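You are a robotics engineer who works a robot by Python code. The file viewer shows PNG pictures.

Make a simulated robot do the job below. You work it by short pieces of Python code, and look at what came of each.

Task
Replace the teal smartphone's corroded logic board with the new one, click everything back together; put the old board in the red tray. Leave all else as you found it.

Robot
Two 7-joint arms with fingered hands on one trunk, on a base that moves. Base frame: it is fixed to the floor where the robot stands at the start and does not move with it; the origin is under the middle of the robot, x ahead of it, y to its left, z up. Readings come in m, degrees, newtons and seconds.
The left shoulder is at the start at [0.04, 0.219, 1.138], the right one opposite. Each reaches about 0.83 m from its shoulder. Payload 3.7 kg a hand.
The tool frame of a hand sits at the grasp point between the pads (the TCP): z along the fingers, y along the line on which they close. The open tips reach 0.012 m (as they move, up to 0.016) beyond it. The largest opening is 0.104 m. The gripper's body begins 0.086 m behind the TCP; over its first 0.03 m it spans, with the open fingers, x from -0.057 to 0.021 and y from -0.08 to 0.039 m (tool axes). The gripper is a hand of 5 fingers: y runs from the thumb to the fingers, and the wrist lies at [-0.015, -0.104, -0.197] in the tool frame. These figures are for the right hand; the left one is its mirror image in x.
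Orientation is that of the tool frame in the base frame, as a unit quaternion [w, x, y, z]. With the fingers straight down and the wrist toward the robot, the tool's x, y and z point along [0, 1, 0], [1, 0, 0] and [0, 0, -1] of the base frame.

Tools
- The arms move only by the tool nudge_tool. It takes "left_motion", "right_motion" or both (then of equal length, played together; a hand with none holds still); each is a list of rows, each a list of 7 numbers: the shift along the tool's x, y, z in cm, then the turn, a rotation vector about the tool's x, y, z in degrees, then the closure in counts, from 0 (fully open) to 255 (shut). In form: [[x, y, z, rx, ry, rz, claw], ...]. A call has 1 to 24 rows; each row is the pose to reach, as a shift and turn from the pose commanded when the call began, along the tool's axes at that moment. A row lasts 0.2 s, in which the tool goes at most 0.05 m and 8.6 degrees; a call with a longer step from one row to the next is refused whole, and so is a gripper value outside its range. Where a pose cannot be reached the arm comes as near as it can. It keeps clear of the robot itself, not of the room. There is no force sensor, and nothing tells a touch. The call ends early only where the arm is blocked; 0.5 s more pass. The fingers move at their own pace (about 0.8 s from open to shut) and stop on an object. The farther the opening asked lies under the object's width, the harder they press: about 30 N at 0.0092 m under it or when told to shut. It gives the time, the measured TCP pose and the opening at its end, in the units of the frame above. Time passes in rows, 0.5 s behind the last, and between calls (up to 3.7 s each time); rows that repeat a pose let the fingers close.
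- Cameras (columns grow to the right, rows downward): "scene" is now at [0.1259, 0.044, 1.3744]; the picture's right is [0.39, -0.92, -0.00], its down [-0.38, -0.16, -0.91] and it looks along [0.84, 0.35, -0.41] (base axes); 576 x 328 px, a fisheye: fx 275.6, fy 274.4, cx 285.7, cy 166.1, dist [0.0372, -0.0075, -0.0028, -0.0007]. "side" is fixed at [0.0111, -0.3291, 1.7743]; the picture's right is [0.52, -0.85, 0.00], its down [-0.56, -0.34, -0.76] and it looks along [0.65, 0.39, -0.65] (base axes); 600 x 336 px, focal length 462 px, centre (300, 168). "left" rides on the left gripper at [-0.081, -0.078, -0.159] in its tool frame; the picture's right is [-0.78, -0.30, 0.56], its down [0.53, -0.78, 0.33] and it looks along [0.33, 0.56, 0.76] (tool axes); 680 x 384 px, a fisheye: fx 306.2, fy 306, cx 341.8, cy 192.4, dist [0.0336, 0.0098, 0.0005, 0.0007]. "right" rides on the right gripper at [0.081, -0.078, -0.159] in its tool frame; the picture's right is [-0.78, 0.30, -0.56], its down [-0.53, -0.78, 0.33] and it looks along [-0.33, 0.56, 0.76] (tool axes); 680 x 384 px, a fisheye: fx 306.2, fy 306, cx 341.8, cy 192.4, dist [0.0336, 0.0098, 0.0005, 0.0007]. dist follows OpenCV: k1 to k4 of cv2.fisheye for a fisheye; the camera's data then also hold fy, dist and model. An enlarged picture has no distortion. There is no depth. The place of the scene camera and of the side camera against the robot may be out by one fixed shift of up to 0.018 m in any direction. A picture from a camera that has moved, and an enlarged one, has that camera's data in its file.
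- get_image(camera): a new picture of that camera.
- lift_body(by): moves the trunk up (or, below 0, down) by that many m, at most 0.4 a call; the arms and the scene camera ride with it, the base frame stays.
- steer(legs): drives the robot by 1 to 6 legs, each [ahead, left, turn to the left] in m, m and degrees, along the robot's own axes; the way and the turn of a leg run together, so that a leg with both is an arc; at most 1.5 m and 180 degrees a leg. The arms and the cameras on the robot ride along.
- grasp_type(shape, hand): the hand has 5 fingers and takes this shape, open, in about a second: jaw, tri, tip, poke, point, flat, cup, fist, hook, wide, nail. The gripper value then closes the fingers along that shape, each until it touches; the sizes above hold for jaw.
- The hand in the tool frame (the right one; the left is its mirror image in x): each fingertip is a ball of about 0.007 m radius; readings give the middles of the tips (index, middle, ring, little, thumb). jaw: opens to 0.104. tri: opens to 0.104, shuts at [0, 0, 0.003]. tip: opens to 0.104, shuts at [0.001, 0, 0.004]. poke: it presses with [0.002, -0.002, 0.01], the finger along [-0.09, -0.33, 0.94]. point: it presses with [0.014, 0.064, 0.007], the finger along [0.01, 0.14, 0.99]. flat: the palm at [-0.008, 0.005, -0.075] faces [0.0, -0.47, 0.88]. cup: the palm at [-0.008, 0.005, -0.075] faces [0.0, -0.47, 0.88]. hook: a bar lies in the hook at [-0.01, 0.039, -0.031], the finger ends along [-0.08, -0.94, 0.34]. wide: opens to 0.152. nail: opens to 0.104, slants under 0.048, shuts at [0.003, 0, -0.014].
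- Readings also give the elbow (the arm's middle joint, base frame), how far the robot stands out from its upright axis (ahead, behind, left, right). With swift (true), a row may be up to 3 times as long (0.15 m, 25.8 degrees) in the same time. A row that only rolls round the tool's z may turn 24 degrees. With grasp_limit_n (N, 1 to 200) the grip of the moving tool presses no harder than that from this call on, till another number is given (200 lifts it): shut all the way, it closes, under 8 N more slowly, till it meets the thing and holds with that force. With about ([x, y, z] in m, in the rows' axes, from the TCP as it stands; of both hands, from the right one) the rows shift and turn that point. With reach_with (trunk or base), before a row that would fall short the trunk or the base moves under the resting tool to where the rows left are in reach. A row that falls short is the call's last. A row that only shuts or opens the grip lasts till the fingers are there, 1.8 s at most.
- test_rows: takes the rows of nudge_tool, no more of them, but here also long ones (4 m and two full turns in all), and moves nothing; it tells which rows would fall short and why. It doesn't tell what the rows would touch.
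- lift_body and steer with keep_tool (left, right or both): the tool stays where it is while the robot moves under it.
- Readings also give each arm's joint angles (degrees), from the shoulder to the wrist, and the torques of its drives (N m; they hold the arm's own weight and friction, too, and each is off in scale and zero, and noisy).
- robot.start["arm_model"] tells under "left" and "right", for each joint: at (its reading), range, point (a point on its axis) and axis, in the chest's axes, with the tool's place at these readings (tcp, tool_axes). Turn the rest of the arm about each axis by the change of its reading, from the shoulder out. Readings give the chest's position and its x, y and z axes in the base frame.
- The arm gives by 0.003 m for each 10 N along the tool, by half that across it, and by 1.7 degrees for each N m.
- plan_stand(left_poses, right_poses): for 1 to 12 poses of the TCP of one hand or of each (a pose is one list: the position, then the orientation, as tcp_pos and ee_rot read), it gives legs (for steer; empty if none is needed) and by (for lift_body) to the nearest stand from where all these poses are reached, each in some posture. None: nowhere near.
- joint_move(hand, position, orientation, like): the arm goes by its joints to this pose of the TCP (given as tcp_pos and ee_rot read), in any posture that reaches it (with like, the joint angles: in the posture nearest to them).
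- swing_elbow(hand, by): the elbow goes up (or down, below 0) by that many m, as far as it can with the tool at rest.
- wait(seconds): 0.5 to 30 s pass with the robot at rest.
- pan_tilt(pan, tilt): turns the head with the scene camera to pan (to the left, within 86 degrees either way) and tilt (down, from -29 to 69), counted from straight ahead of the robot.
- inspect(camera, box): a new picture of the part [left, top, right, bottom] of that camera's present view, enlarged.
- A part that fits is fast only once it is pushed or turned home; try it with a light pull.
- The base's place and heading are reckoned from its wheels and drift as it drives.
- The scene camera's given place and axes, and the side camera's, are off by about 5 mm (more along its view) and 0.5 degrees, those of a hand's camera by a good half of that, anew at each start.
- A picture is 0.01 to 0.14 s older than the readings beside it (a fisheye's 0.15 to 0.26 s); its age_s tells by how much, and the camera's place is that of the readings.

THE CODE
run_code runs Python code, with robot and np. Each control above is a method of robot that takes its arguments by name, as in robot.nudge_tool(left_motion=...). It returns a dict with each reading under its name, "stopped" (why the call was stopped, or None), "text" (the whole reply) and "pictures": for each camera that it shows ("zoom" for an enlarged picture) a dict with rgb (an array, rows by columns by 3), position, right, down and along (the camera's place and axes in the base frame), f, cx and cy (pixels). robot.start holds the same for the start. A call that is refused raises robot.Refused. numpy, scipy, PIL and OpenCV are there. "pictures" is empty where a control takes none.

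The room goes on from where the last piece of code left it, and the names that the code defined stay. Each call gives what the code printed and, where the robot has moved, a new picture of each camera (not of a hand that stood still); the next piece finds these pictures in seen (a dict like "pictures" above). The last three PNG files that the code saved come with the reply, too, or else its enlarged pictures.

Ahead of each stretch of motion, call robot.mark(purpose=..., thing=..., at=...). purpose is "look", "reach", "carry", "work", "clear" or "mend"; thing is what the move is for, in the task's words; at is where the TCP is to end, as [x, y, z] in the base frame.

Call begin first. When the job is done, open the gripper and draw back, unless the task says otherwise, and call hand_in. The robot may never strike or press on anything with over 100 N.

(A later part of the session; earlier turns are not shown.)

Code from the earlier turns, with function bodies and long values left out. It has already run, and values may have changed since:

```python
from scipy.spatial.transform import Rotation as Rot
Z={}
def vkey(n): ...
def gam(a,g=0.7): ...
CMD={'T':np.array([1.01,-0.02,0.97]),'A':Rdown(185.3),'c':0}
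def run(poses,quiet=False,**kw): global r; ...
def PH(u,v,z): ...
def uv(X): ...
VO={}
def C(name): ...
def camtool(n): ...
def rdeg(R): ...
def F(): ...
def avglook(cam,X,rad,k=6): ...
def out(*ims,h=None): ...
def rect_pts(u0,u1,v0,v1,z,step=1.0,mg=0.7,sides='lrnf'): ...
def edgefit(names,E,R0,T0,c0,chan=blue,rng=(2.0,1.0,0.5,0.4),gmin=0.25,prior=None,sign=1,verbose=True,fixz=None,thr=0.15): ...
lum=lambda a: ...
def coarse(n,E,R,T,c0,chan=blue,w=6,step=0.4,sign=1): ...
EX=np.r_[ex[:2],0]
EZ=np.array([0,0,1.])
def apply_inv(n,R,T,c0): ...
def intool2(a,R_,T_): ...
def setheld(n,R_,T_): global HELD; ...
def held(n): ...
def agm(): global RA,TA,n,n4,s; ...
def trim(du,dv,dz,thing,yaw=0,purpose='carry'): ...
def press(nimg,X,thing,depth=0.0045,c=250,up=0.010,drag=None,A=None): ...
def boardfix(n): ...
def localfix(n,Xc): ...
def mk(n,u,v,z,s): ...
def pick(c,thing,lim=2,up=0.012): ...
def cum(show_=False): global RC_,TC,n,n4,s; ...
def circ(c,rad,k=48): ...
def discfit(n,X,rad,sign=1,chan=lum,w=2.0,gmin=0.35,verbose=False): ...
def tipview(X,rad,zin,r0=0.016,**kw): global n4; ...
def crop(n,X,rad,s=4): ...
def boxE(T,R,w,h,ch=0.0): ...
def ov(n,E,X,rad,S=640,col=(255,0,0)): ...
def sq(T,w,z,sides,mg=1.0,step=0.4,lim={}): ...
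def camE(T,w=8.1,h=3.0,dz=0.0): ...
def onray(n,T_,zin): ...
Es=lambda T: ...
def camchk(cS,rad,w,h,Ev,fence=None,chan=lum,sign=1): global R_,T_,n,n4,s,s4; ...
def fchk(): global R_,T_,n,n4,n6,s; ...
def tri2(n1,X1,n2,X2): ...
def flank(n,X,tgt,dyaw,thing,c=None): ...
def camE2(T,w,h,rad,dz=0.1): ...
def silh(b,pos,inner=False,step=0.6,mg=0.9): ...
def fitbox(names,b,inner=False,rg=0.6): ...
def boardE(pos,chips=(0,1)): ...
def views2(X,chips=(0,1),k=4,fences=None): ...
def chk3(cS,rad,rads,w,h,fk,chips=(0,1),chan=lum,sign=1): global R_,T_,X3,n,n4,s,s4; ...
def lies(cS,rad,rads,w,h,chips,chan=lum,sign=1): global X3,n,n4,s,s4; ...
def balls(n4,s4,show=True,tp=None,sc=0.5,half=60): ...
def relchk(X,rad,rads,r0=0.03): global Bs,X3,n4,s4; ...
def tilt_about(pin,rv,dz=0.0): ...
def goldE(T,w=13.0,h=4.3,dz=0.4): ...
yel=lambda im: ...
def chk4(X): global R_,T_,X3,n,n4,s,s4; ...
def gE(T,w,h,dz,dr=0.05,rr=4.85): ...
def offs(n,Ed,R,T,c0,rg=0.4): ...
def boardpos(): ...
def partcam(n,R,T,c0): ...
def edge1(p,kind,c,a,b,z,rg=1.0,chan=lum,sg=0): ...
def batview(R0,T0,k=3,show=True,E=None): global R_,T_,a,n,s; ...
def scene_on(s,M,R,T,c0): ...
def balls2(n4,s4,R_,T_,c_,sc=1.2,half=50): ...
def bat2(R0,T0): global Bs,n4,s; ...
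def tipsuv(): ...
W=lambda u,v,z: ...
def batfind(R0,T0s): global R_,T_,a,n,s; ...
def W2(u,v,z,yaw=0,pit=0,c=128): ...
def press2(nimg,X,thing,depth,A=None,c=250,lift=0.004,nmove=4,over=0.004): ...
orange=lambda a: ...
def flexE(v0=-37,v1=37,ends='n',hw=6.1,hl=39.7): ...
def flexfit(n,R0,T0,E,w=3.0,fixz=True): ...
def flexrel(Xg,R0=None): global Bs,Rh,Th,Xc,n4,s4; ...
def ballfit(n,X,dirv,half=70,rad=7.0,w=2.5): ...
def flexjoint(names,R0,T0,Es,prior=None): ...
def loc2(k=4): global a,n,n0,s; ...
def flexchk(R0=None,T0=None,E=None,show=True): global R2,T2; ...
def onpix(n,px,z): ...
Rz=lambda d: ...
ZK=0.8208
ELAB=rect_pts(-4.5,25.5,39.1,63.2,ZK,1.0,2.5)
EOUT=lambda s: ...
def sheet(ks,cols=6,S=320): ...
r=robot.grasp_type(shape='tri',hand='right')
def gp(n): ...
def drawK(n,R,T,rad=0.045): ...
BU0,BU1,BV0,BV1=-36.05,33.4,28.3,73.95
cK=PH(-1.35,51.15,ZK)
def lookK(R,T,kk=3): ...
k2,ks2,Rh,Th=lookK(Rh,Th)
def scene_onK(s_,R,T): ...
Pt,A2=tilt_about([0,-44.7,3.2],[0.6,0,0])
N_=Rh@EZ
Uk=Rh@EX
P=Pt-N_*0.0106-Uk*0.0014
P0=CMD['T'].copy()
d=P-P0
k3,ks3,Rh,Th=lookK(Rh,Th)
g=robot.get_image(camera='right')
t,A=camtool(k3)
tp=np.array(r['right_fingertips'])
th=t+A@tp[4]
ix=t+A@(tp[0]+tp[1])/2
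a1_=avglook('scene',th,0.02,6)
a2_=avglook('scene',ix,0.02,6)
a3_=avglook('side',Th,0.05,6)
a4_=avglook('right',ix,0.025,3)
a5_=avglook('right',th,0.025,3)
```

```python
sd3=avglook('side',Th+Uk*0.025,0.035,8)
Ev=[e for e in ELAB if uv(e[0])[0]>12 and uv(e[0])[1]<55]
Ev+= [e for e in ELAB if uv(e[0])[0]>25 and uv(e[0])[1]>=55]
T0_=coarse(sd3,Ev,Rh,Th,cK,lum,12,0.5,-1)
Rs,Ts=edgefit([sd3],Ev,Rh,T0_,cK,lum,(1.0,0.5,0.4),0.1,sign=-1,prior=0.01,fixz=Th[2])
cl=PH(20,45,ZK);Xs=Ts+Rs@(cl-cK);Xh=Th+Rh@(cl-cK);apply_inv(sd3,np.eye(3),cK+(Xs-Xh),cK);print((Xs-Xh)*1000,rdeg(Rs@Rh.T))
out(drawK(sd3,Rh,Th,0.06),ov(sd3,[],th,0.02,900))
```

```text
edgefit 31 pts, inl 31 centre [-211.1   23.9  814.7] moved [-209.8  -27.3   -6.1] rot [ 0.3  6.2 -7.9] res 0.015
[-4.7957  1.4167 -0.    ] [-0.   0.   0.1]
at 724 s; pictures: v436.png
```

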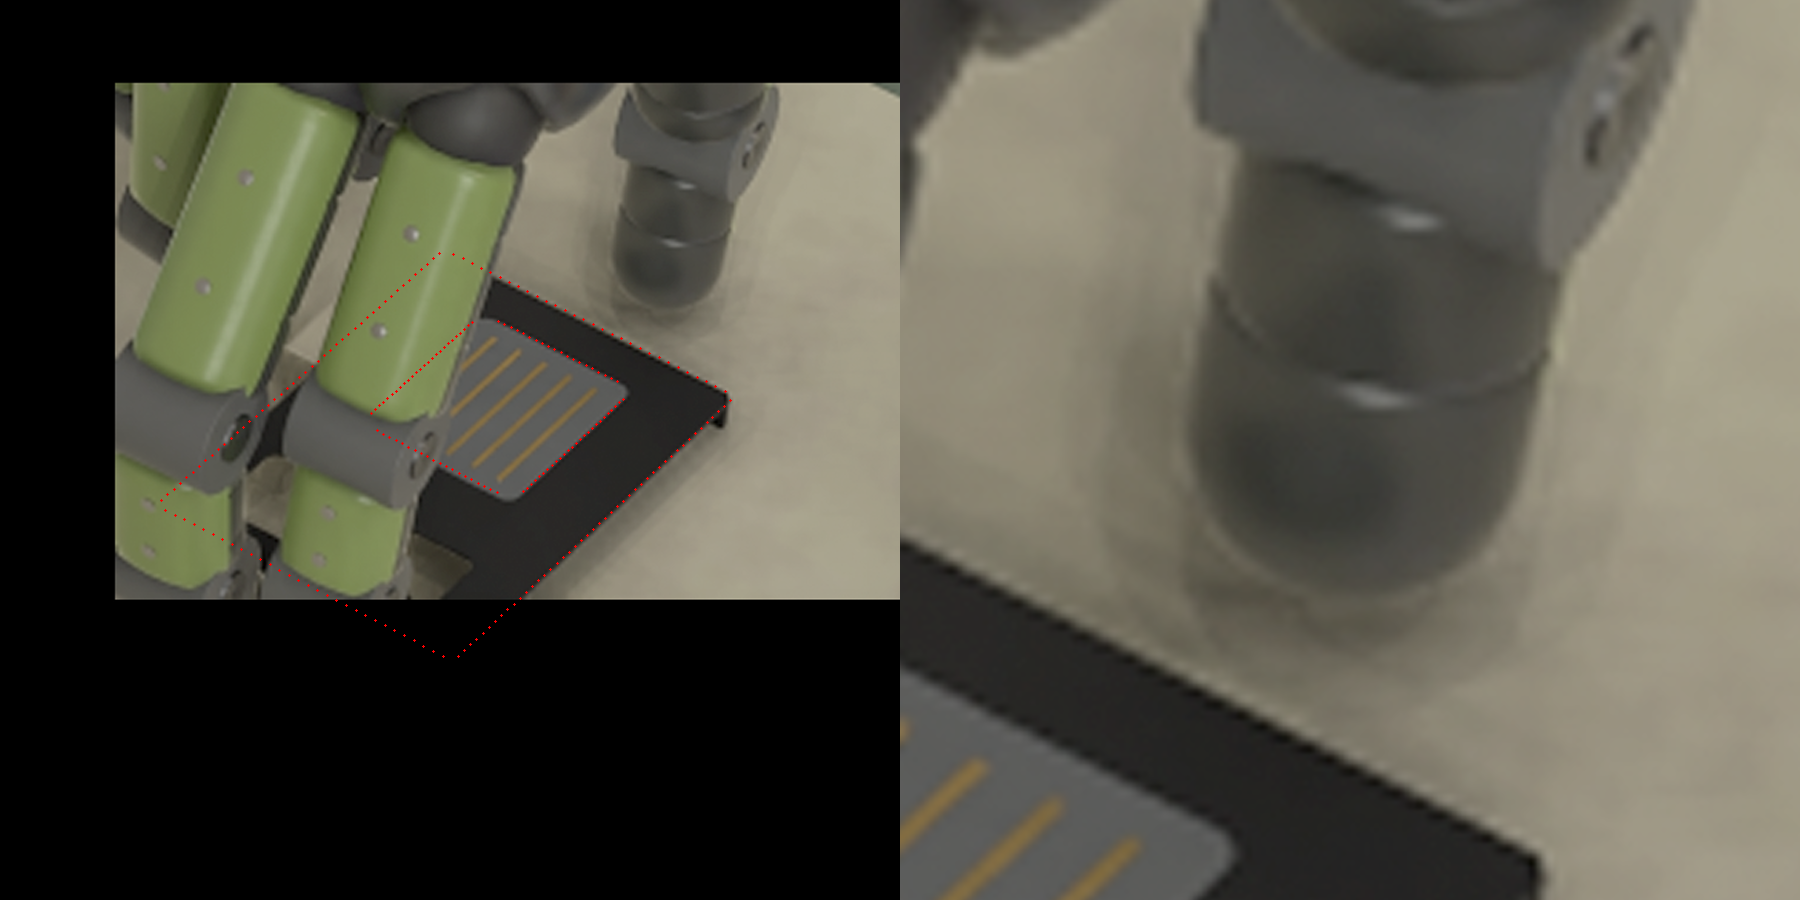

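```python
P=CMD['T']-N_*0.0016+Uk*0.0005;A2=CMD['A']
robot.mark(purpose='reach',thing='bracket',at=[float(x) for x in P])
run([(P,A2,70),(P,A2,85),(P,A2,100),(P,A2,115),(P,A2,115)],grasp_limit_n=7);F()
k4,ks4,Rh,Th=lookK(Rh,Th);scene_onK(ks4,Rh,Th)
t,A=camtool(k4);tp=np.array(r['right_fingertips']);th=t+A@tp[4];ix=t+A@(tp[0]+tp[1])/2;print(t)
sd4=avglook('side',Th+Uk*0.02,0.035,6)
out(drawK(k4,Rh,Th,0.055),ov(ks4,[],Th,0.055,900));out(gam(Z[sd4]['rgb']))
```

```text
t 725.4 stop None tcp [0.8566 0.0782 0.8206] err mm [-1.5  0.4  1.4] deg [-0.12  0.02 -0.11] w 0.0613 
  tips [0.009, 0.0389, 0.0037] [-0.0087, 0.0379, 0.0041] [-0.0002, -0.0367, 0.0028] 
  q [69.3, 45.7, -83.5, 89.8, 104.7, -49.2, -46.8] tau [10.64, 2.3, 5.33, 1.52, -0.02, 0.12, -0.01] chest [0.7888, -0.4226, 1.1381]
  F [-1.6  1.6 -4.2]
track 4 obs; centre [-207.2   23.6  814.5] moved [-205.9  -27.6   -6.3] rot [ 2.8  6.1 -8.5] res 0.65
edgefit 81 pts, inl 79 centre [-206.4   22.7  816. ] moved [-205.1  -28.5   -4.8] rot [ 1.5  6.5 -8.5] res 0.006
centre in tool [-3.33 -1.78  5.53] u axis [ 0.003 -0.999  0.04 ] v axis [-1.    -0.004 -0.019]
tips in part frame (index, middle, thumb) [-42.   38.7   0.5] [-41.1  56.4  -0.2] [33.4 48.2  4.2]
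edgefit 92 pts, inl 92 centre [-207.4   20.   817.7] moved [-206.1  -31.2   -3.1] rot [ 1.5  6.5 -8.5] res 0.041
scene shift [-0.67 -0.92 -0.78]
[0.8562 0.0789 0.8217]
at 725 s; pictures: scene, right, side, v437.png, v438.png
```

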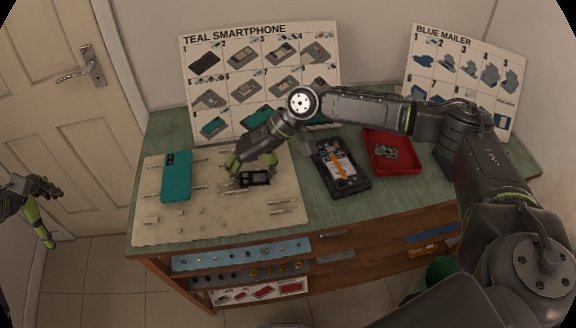

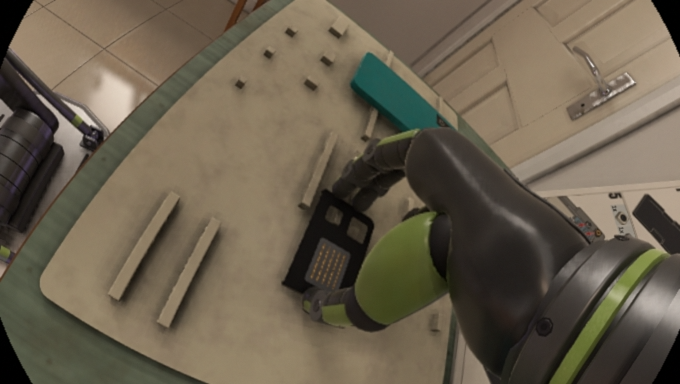

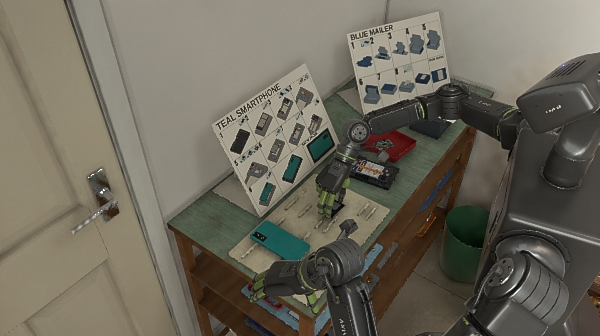

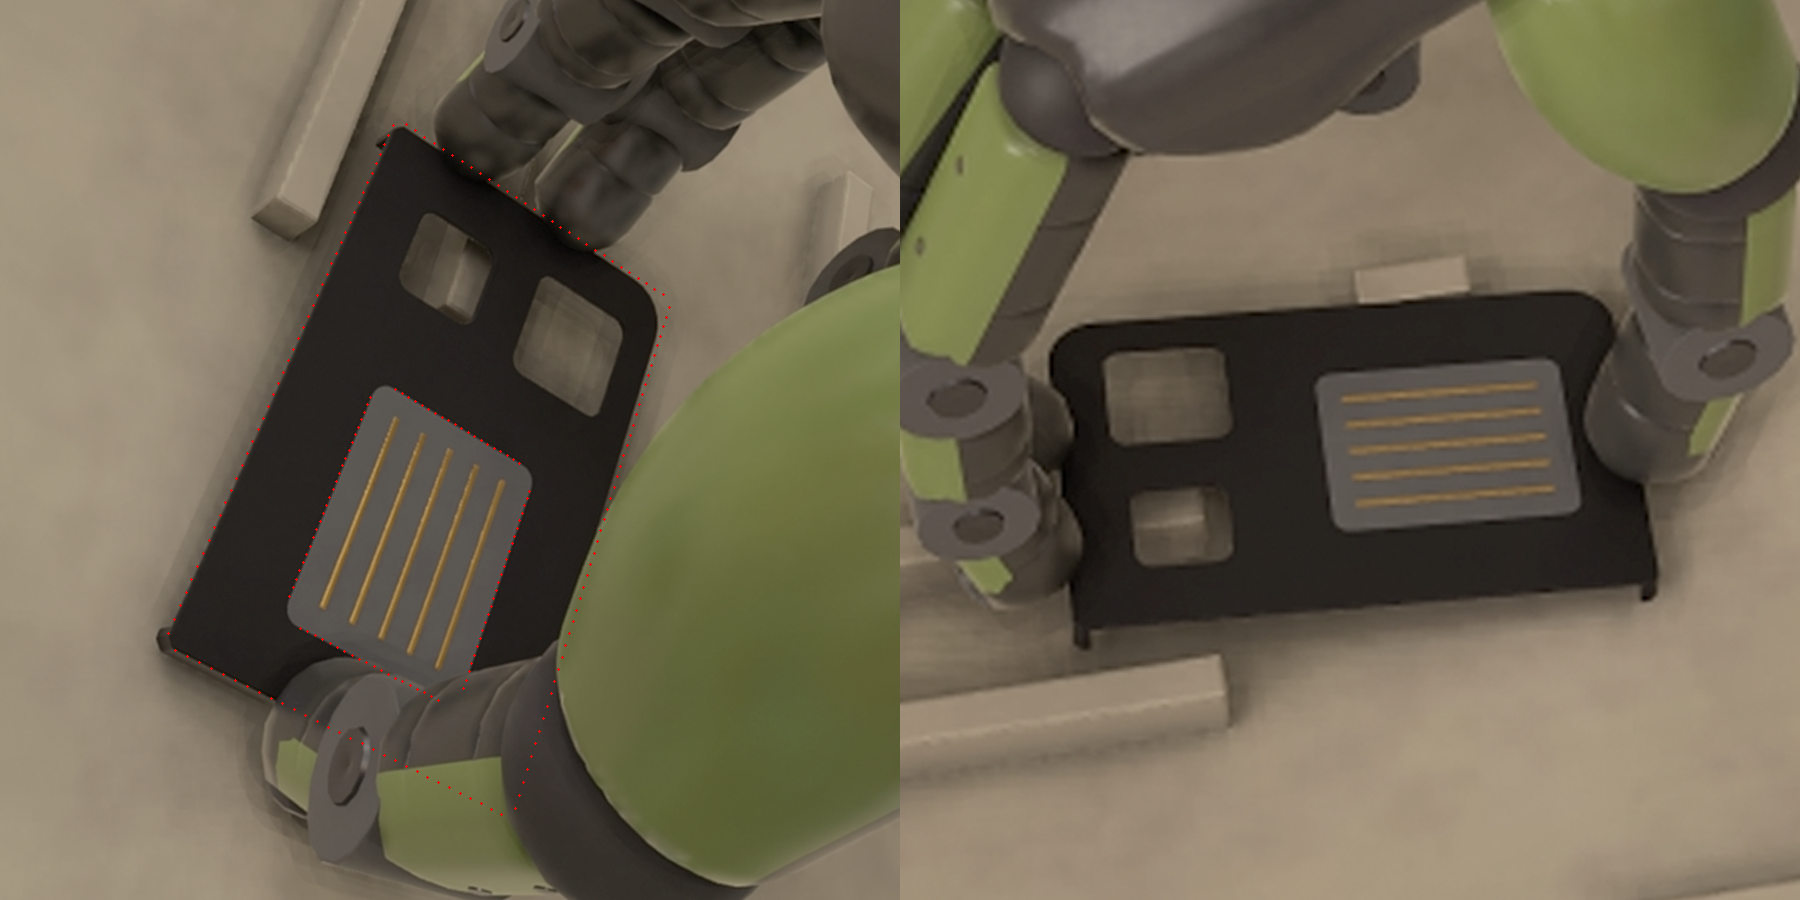

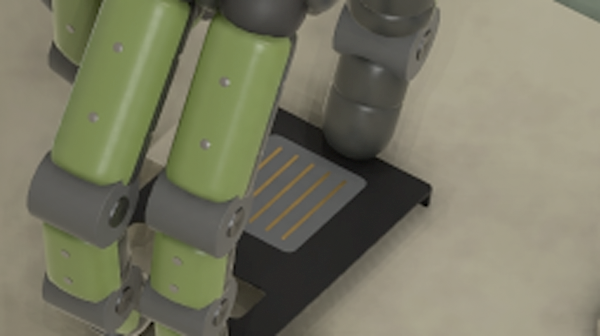

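```python
Rh3,Th3=edgefit([k3],ELAB,Rh,Th,cK,lum,(1.0,0.5,0.4),0.1,sign=-1)
Pt,A2=tilt_about([0,-42,3.2],[-1.1,0,0]);P=Pt-N_*0.0015
robot.mark(purpose='mend',thing='bracket',at=[float(x) for x in P])
P0=CMD['T'].copy();A0=CMD['A']
run([(P0+EZ*0.0008,A0,85),(P0+EZ*0.0005,A0,64),(0.5*(P0+P),A2,64),(P,A2,64),(P,A2,64)]);F()
k5,ks5,Rh,Th=lookK(Rh3,Th3);scene_onK(ks5,Rh,Th)
t,A=camtool(k5);tp=np.array(r['right_fingertips']);th=t+A@tp[4];print(t)
sd5=avglook('side',Th+Uk*0.025,0.035,8)
def sideK(sd_,R,T):
    T0_=coarse(sd_,Ev,R,T,cK,lum,6,0.5,-1);Rs,Ts=edgefit([sd_],Ev,R,T0_,cK,lum,(1.0,0.5,0.4),0.1,sign=-1,prior=0.01,fixz=T[2])
    cl=PH(20,45,ZK);apply_inv(sd_,np.eye(3),cK+(Ts+Rs@(cl-cK)-T-R@(cl-cK)),cK)
sideK(sd5,Rh,Th)
def ring(n,X,rad=7.5):
    v=X-C(n)['position'];v/=np.linalg.norm(v);e1=np.cross(v,EZ);e1/=np.linalg.norm(e1);e2=np.cross(v,e1)
    return [(X+(e1*np.cos(a_)+e2*np.sin(a_))*rad/1000,) for a_ in np.radians(np.arange(0,360,10))]
thc=th+(C(k5)['position']-th)/np.linalg.norm(C(k5)['position']-th)*0.0015
out(ov(sd5,ring(sd5,thc),thc,0.018,640),ov(ks5,ring(ks5,thc),thc,0.018,640),ov(k5,ring(k5,thc),thc,0.018,640))
```

```text
edgefit 92 pts, inl 92 centre [-206.3   22.3  814.7] moved [-205.   -28.9   -6.1] rot [ 0.4  6.2 -8.1] res 0.005
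t 727.4 stop None tcp [0.8552 0.0767 0.8193] err mm [-2.9 -1.1  0.8] deg [-0.1  -0.19 -0.27] w 0.0771 
  tips [0.009, 0.0463, 0.0038] [-0.0079, 0.0465, 0.0049] [0.0, -0.0494, 0.0032] 
  q [70.5, 46.3, -85.4, 90.1, 106.8, -47.7, -48.0] tau [11.16, 1.49, 6.11, 1.5, 0.1, 0.57, -0.04] chest [0.7895, -0.424, 1.1376]
  F [-3.3  2.9 -3.7]
track 5 obs; centre [-206.5   20.4  813.6] moved [-205.2  -30.8   -7.2] rot [-0.   6.3 -3.9] res 0.0
edgefit 92 pts, inl 92 centre [-206.2   20.   814.3] moved [-204.9  -31.2   -6.5] rot [ 0.   6.  -4.1] res 0.005
centre in tool [-0.82 -2.64  4.88] u axis [-0.074 -0.997  0.017] v axis [-0.997  0.075  0.01 ]
tips in part frame (index, middle, thumb) [-50.9  45.    0.2] [-49.8  61.9  -0.7] [45.2 46.8  2.4]
edgefit 92 pts, inl 92 centre [-206.1   16.7  818.3] moved [-204.8  -34.5   -2.5] rot [ 0.  6. -4.] res 0.037
scene shift [ 0.62 -0.18 -0.08]
[0.8559 0.0788 0.8194]
edgefit 31 pts, inl 31 centre [-204.3   19.2  814.3] moved [-203.   -32.    -6.5] rot [-0.   6.  -3.9] res 0.012
at 727 s; pictures: scene, right, side, v439.png
```

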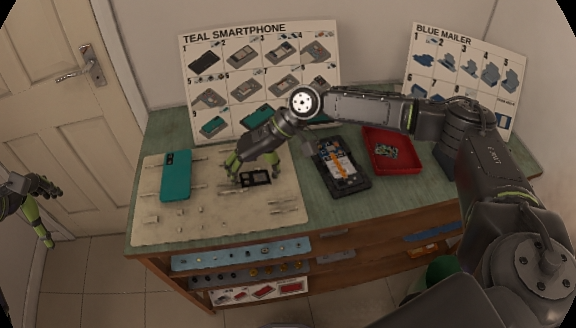

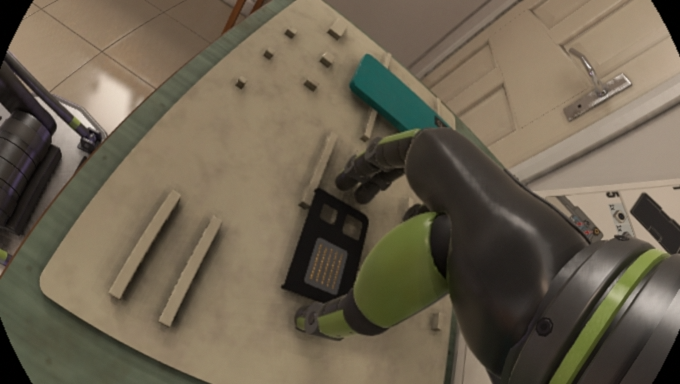

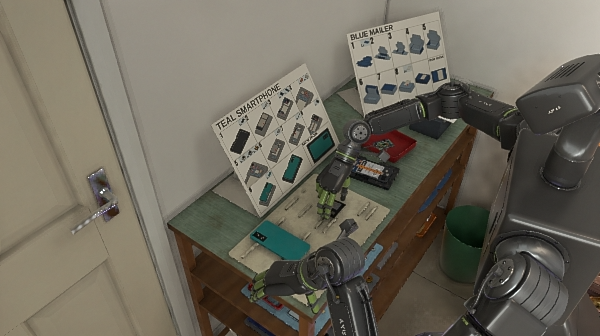

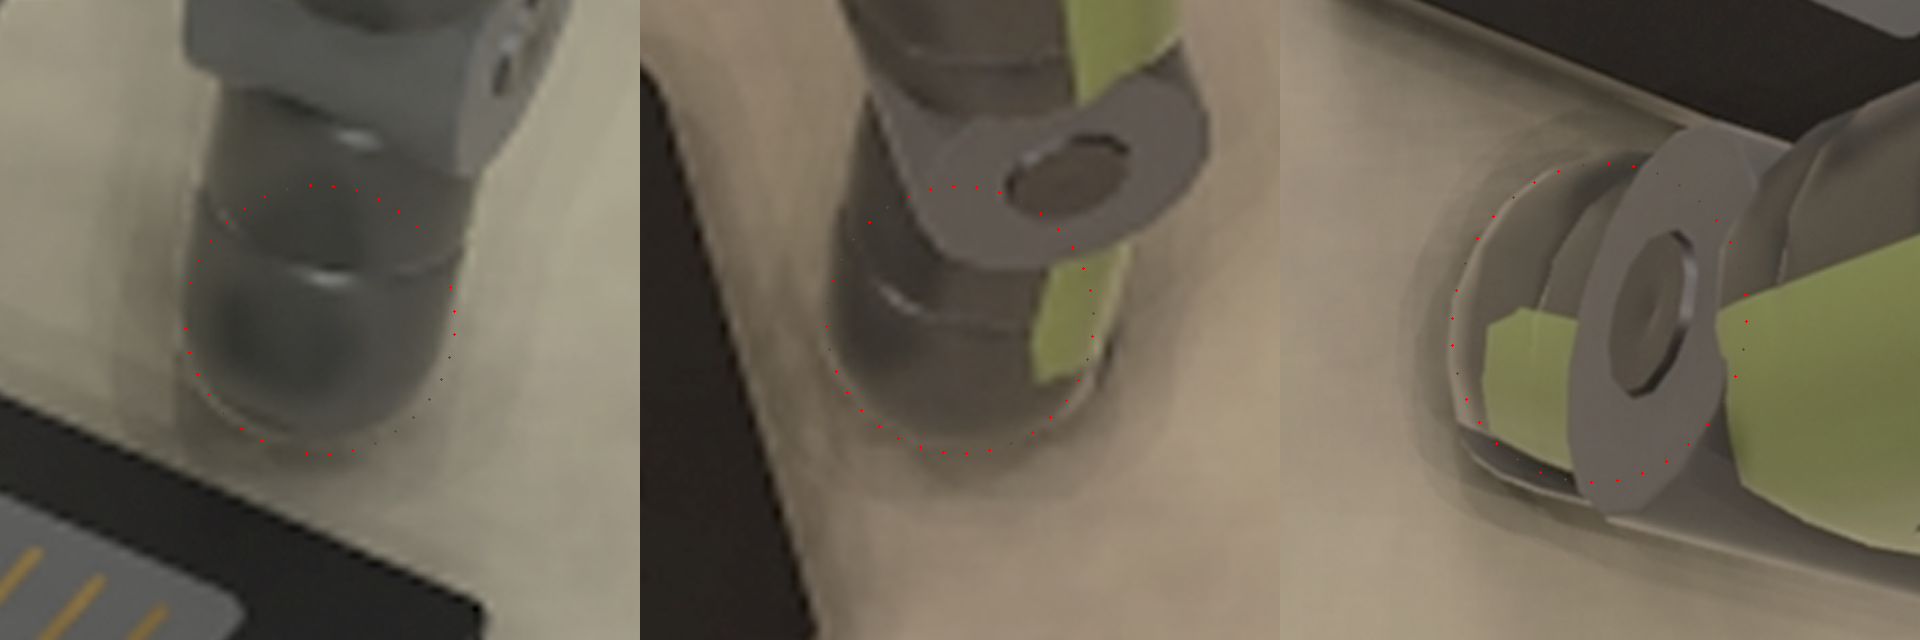

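```python
P=CMD['T']+EZ*0.0007;A2=CMD['A']
robot.mark(purpose='reach',thing='bracket',at=[float(x) for x in P])
run([(P,A2,75),(P,A2,90),(P,A2,105),(P,A2,115),(P,A2,115)],grasp_limit_n=7);F()
k6,ks6,Rh,Th=lookK(Rh,Th);scene_onK(ks6,Rh,Th)
t,A=camtool(k6);tp=np.array(r['right_fingertips']);th=t+A@tp[4];print(t)
sd6=avglook('side',Th+Uk*0.02,0.035,6)
out(drawK(k6,Rh,Th,0.055),ov(ks6,[],Th,0.055,900));out(gam(Z[sd6]['rgb']))
```

```text
t 729.0 stop None tcp [0.8575 0.0779 0.8211] err mm [-0.6  0.1  1.9] deg [-0.09 -0.02 -0.19] w 0.0647 
  tips [0.0088, 0.0393, 0.0043] [-0.0088, 0.0391, 0.0043] [0.0001, -0.0393, 0.0034] 
  q [70.5, 46.3, -85.3, 90.1, 106.9, -47.7, -48.1] tau [10.06, 2.53, 6.18, 1.93, 0.24, 0.48, -0.1] chest [0.7896, -0.4239, 1.1376]
  F [-3.3  2.3 -3.7]
track 4 obs; centre [-209.2   23.3  809.6] moved [-207.9  -27.9  -11.2] rot [ 4.8 25.7 -5.3] res 0.8
edgefit 51 pts, inl 42 centre [-209.    23.2  810. ] moved [-207.7  -28.   -10.8] rot [ 3.  24.1 -5.2] res 0.014
centre in tool [-3.42  0.5  11.15] u axis [-0.056 -0.944  0.325] v axis [-0.998  0.05  -0.026]
tips in part frame (index, middle, thumb) [-40.9  41.1  -6. ] [-39.7  58.6  -6.1] [33.5 45.9 20.3]
edgefit 32 pts, inl 30 centre [-207.8   16.1  821.2] moved [-206.5  -35.1    0.4] rot [ 2.8 24.1 -4.2] res 0.042
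scene shift [2.48 1.03 1.03]
[0.8564 0.0789 0.821 ]
at 729 s; pictures: scene, right, side, v440.png, v441.png
```

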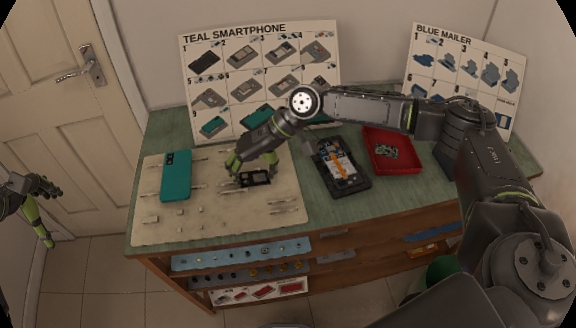

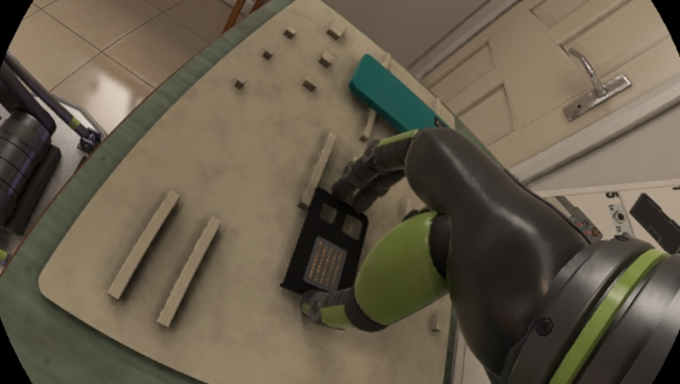

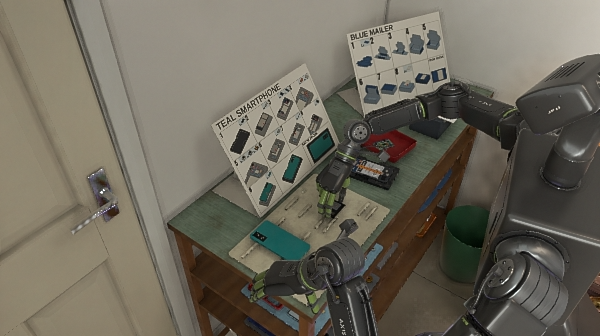

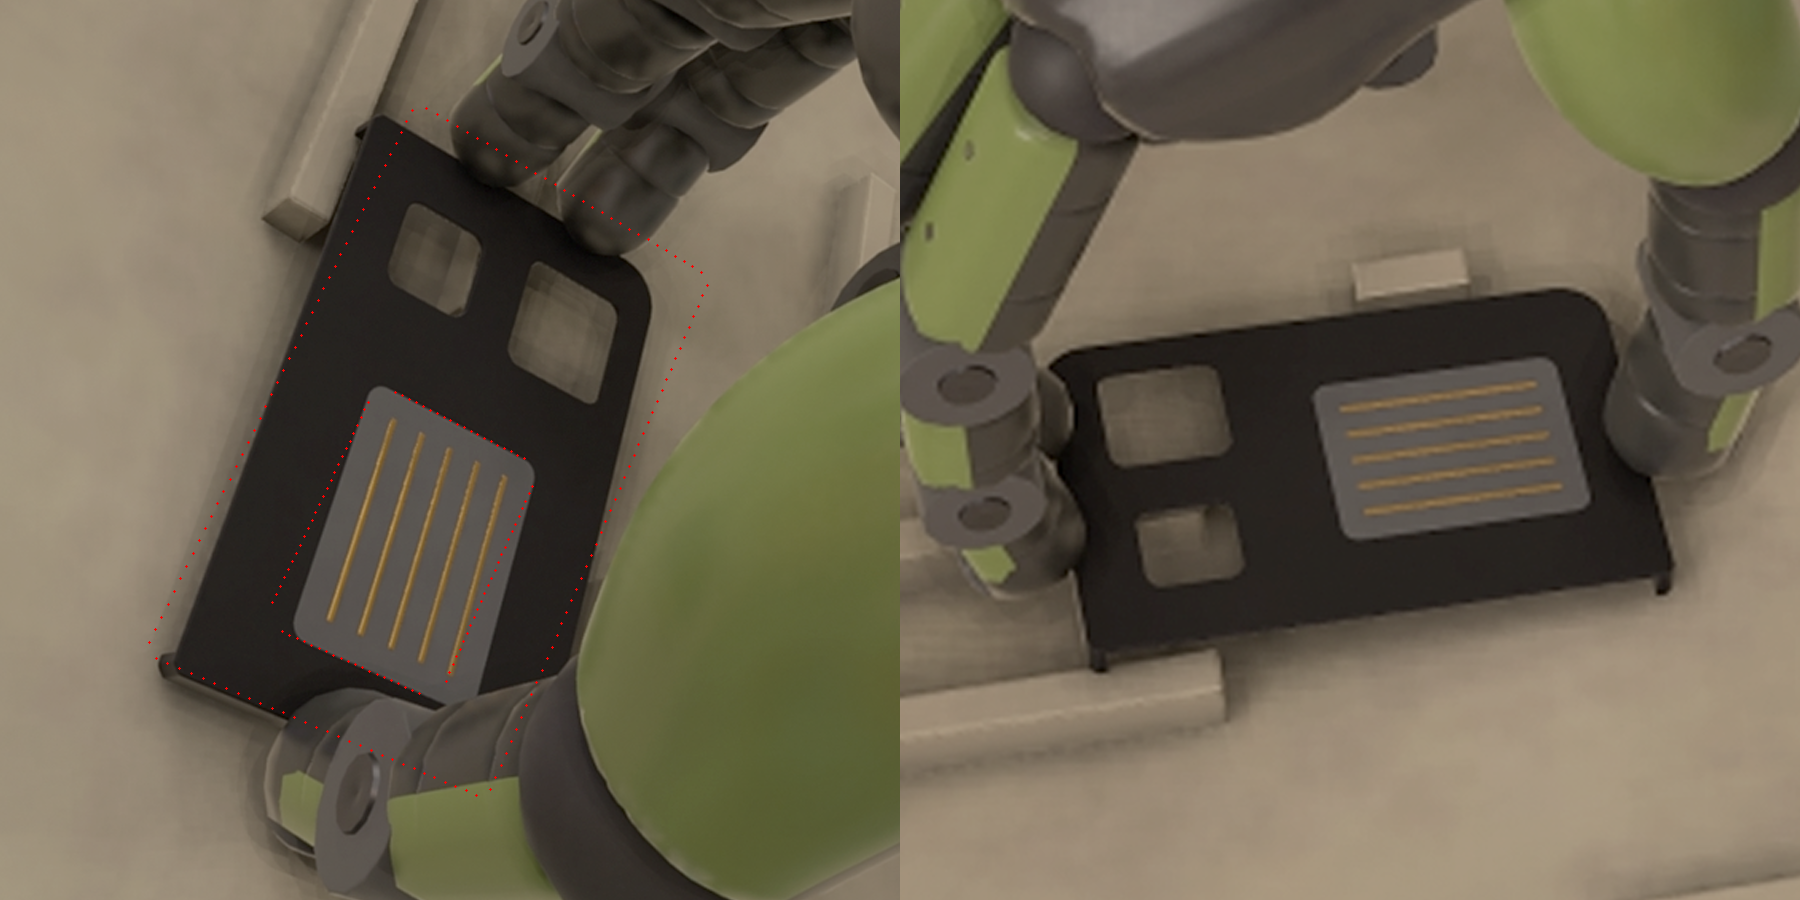

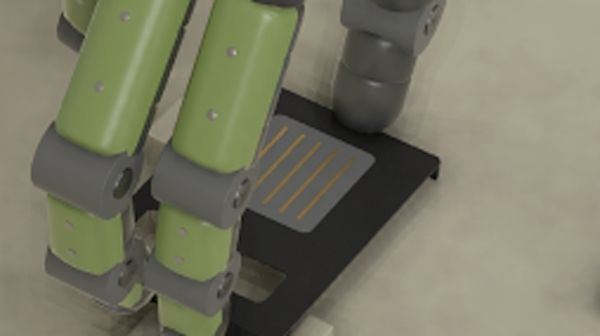

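```python
R5_,T5_=edgefit([k5],ELAB,Rz(4)@Rh3,Th3+np.array([0,-0.0023,0]),cK,lum,(1.5,1.0,0.5,0.4),0.1,sign=-1)
Rh,Th=Rz(3.5)@R5_,T5_
Ek6=[e for e in ELAB if uv(e[0])[0]<22]+[(x,-n_) for x,n_ in rect_pts(BU0,BU1,BV0,BV1,ZK,1.5,8,'f') if uv(x)[0]<5]
Th=coarse(k6,Ek6,Rh,Th,cK,lum,4,0.4,-1)
Rh,Th=edgefit([k6],ELAB,Rh,Th,cK,lum,(1.0,0.5,0.4),0.1,sign=-1,prior=0.3)
intool2(k6,Rh,Th);t,A=camtool(k6);tp=np.array(r['right_fingertips'])
print('tips in part frame',*[np.round(uv(cK+Rh.T@(t+A@tp[i]-Th))-[0,0,ZK*1000],1) for i in(0,1,4)])
VO.pop(vkey(ks6),None);scene_onK(ks6,Rh,Th);sideK(sd6,Rh,Th)
def cor(n,X,d=0.002): return X+(C(n)['position']-X)/np.linalg.norm(C(n)['position']-X)*d
thc=cor(k6,t+A@tp[4]);ixc=cor(k6,t+A@tp[0]);mic=cor(k6,t+A@tp[1])
def edges(R,T): return [(R@(e[0]-cK)+T,) for e in rect_pts(BU0,BU1,BV0,BV1,ZK,0.7,1)]
a1_=avglook('scene',thc,0.02,6);a2_=avglook('scene',ixc,0.02,6);a4_=avglook('right',ixc,0.03,3)
out(ov(sd6,ring(sd6,thc)+edges(Rh,Th),thc,0.018,640),ov(a1_,ring(a1_,thc)+edges(Rh,Th),thc,0.018,640),ov(k6,ring(k6,thc)+edges(Rh,Th),thc,0.018,640))
out(ov(a2_,ring(a2_,ixc,7)+ring(a2_,mic,7)+edges(Rh,Th),ixc,0.022,800),ov(a4_,ring(a4_,ixc,7)+ring(a4_,mic,7)+edges(Rh,Th),(ixc+mic)/2,0.022,800))
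```

```text
edgefit 92 pts, inl 92 centre [-206.2   20.   814.3] moved [-204.9  -31.2   -6.5] rot [ 0.   6.  -4.1] res 0.005
edgefit 91 pts, inl 90 centre [-206.3   19.9  815.6] moved [-205.   -31.3   -5.2] rot [ 0.2  6.2 -4.8] res 0.005
centre in tool [-0.47 -2.11  5.29] u axis [-0.062 -0.998  0.017] v axis [-0.998  0.062  0.009]
tips in part frame [-43.3  44.5   0.2] [-42.   62.    0.4] [35.7 48.2  2.5]
edgefit 92 pts, inl 92 centre [-207.4   16.9  818.3] moved [-206.1  -34.3   -2.5] rot [ 0.2  6.2 -4.7] res 0.037
scene shift [-0.57 -0.49 -0.44]
edgefit 31 pts, inl 31 centre [-208.7   19.9  815.6] moved [-207.4  -31.3   -5.2] rot [ 0.1  6.2 -4.5] res 0.019
at 729 s; pictures: v442.png, v443.png
```

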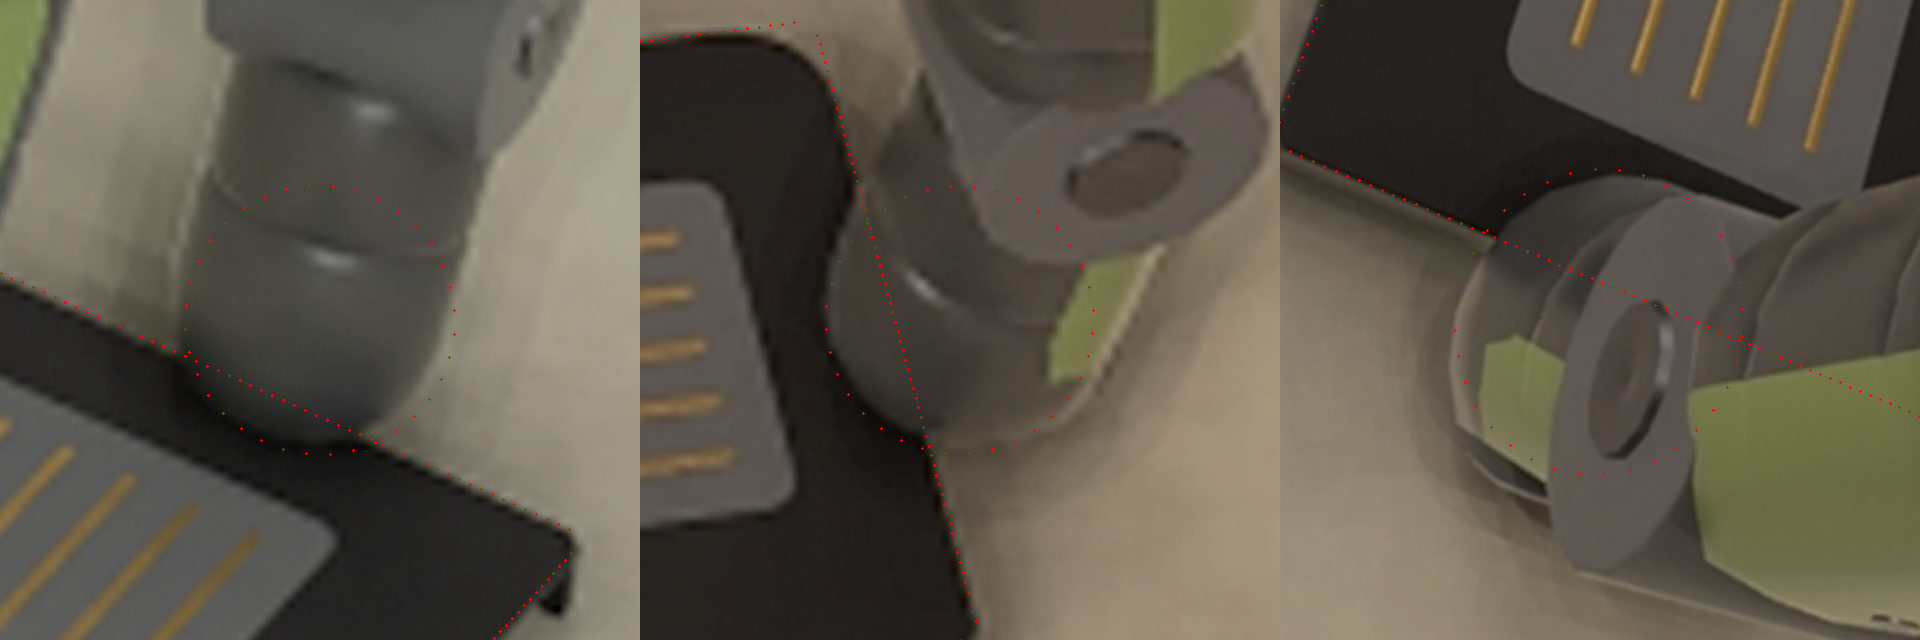

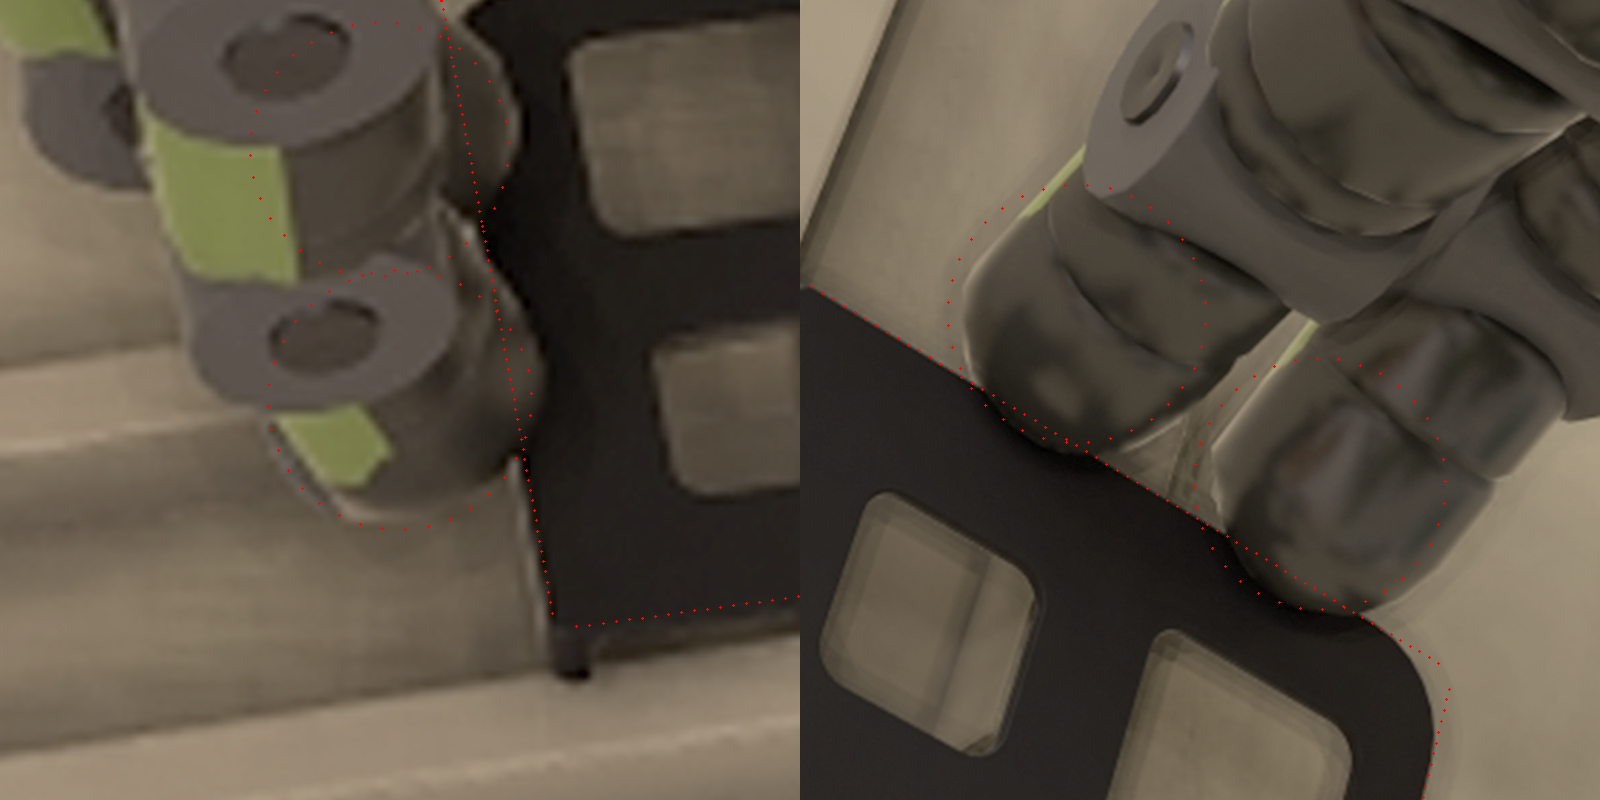

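```python
pin=np.array([0,-0.044,0.0032]);A0=CMD['A'];P0=CMD['T'].copy()
A2=Rz(3.3)@A0@Rot.from_euler('x',-0.3,degrees=True).as_matrix()
P=P0+A0@pin-A2@pin-EZ*0.0020
robot.mark(purpose='mend',thing='bracket',at=[float(x) for x in P])
Am=Rz(2)@A0
run([(P0+EZ*0.0012,A0,100),(P0+EZ*0.0012,A0,68),(P0+(P-P0)*[0.6,0.6,0],Am,68),(P0+(P-P0)*[1,1,0.6],A2,68),(P,A2,68)],grasp_limit_n=3.5);F()
def lookK(R,T,kk=3,w=4):
    k=avglook('right',T,0.058,kk);s_=avglook('scene',T,0.06,5)
    best_=None
    T=coarse(k,ELAB,R,T,cK,lum,w,0.4,-1)
    R,T=edgefit([k],ELAB,R,T,cK,lum,(1.6,1.0),0.1,sign=-1,prior=0.05,verbose=False)
    R,T=edgefit([k],ELAB,R,T,cK,lum,(0.8,0.5,0.4),0.1,sign=-1,prior=1.0)
    intool2(k,R,T);t,A=camtool(k);tp=np.array(r['right_fingertips'])
    print('tips in part frame (index, middle, thumb)',*[np.round(uv(cK+R.T@(t+A@tp[i]-T))-[0,0,ZK*1000],1) for i in(0,1,4)],'t',t)
    return k,s_,R,T
k7,ks7,Rh,Th=lookK(Rh,Th);scene_onK(ks7,Rh,Th)
t,A=camtool(k7);tp=np.array(r['right_fingertips']);thc=cor(k7,t+A@tp[4],0.0027)
sd7=avglook('side',Th+Uk*0.025,0.035,8);sideK(sd7,Rh,Th)
out(drawK(k7,Rh,Th,0.055)[::1],ov(sd7,ring(sd7,thc)+edges(Rh,Th),thc,0.018,900))
```

```text
t 730.8 stop None tcp [0.8547 0.0735 0.8209] err mm [-3.3 -1.8  3.5] deg [-0.02 -0.09 -0.09] w 0.0768 
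  tips [0.0089, 0.0445, 0.0038] [-0.0078, 0.0447, 0.0042] [-0.0002, -0.0461, 0.003] 
  q [69.9, 45.6, -84.2, 88.9, 108.9, -50.1, -52.4] tau [9.89, 2.36, 4.73, 1.29, -0.05, 0.08, -0.04] chest [0.7892, -0.4242, 1.1376]
  F [-2.   1.4 -5.7]
edgefit 92 pts, inl 92 centre [-207.    19.7  814.7] moved [-205.7  -31.5   -6.1] rot [ 0.1  5.9 -3.9] res 0.004
centre in tool [-3.59 -2.86  5.53] u axis [-0.017 -1.     0.011] v axis [-1.     0.017  0.005]
tips in part frame (index, middle, thumb) [-48.9  39.5   1.2] [-48.8  56.2   0.8] [41.8 47.   3. ] t [0.855  0.0755 0.8205]
edgefit 92 pts, inl 92 centre [-207.7   17.3  817.8] moved [-206.4  -33.9   -3. ] rot [ 0.2  5.9 -4.7] res 0.033
scene shift [-0.22 -0.16 -0.14]
edgefit 29 pts, inl 29 centre [-205.9   20.   814.7] moved [-204.6  -31.2   -6.1] rot [ 0.2  5.9 -4.5] res 0.015
at 731 s; pictures: scene, right, side, v444.png
```

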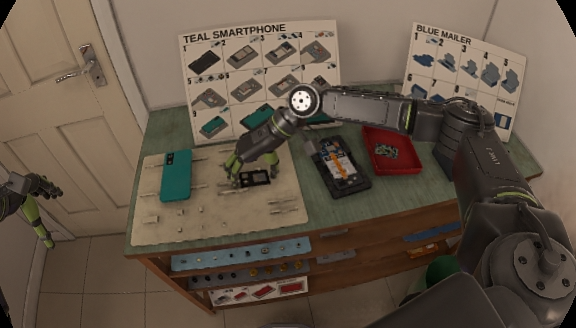

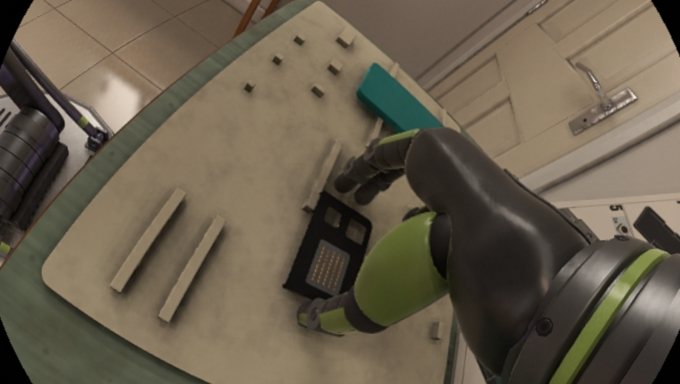

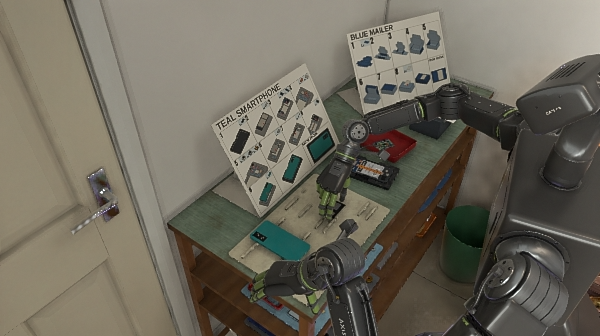

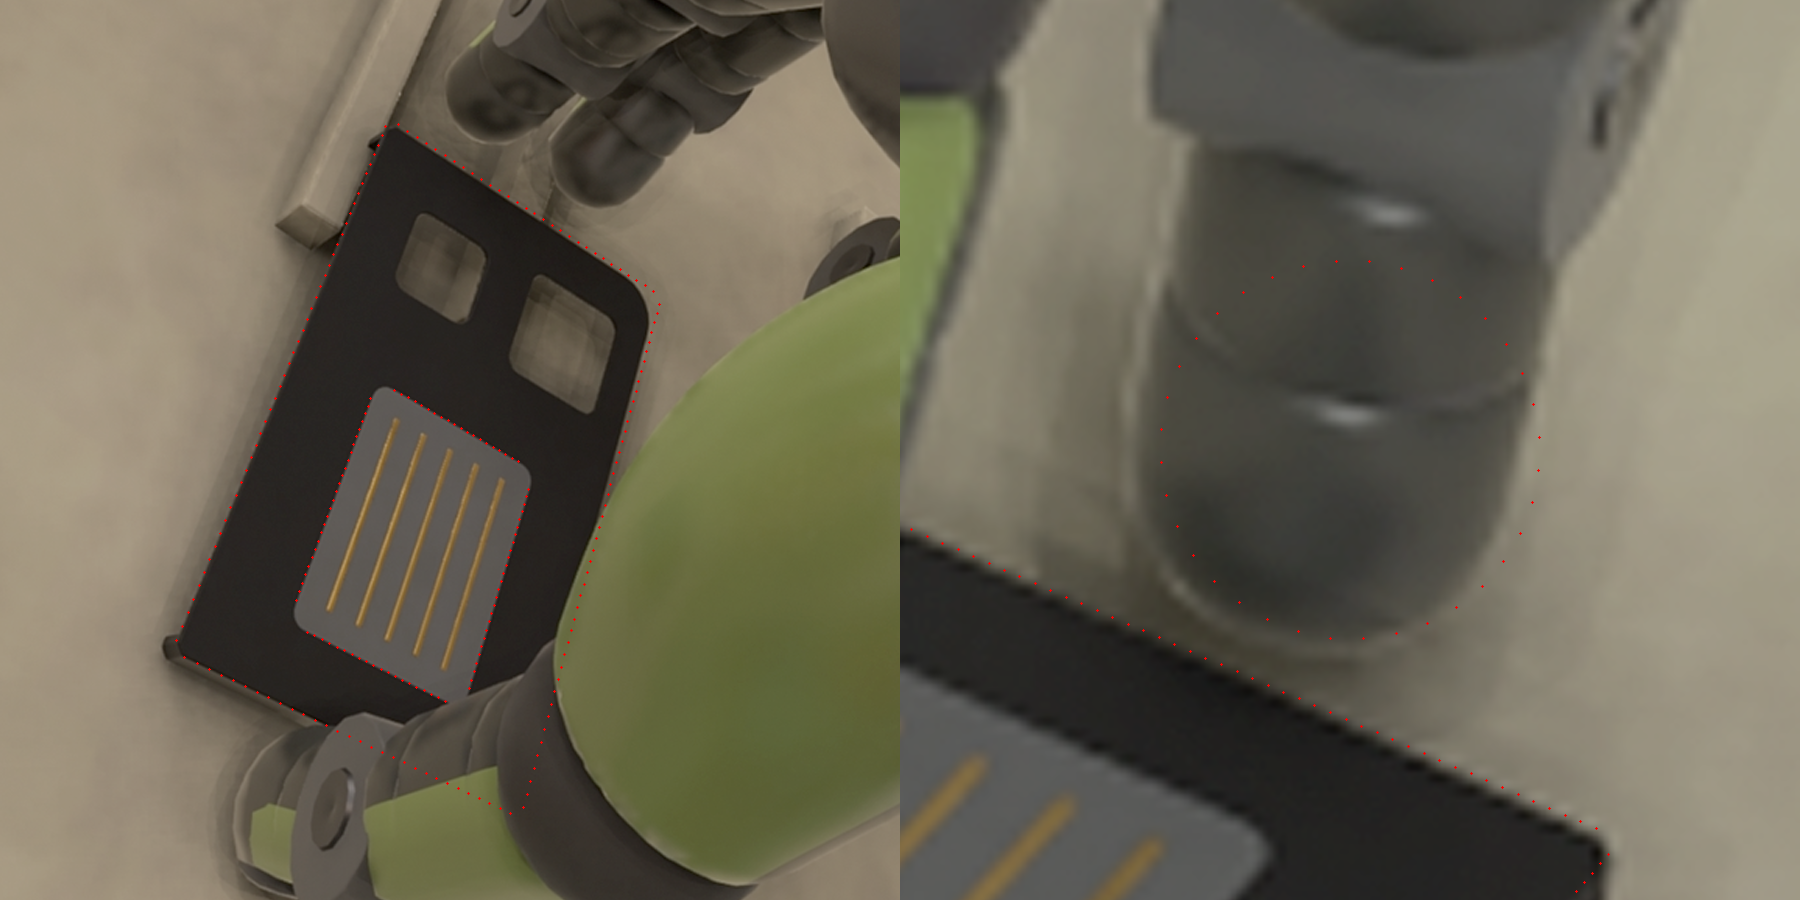

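```python
mic=cor(k7,t+A@tp[1],0.0027);ixc=cor(k7,t+A@tp[0],0.0027)
b1=avglook('side',(mic+ixc)/2,0.02,8);b2=avglook('scene',thc,0.02,8);b3=avglook('right',(mic+ixc)/2,0.025,3);b4=avglook('left',(mic+ixc)/2,0.06,2)
out(ov(b1,ring(b1,mic,7)+ring(b1,ixc,7),(mic+ixc)/2,0.022,640),ov(b2,ring(b2,thc),thc,0.018,640),ov(b3,ring(b3,mic,7)+ring(b3,ixc,7),(mic+ixc)/2,0.022,640))
```

```text
at 731 s; pictures: v445.png
```

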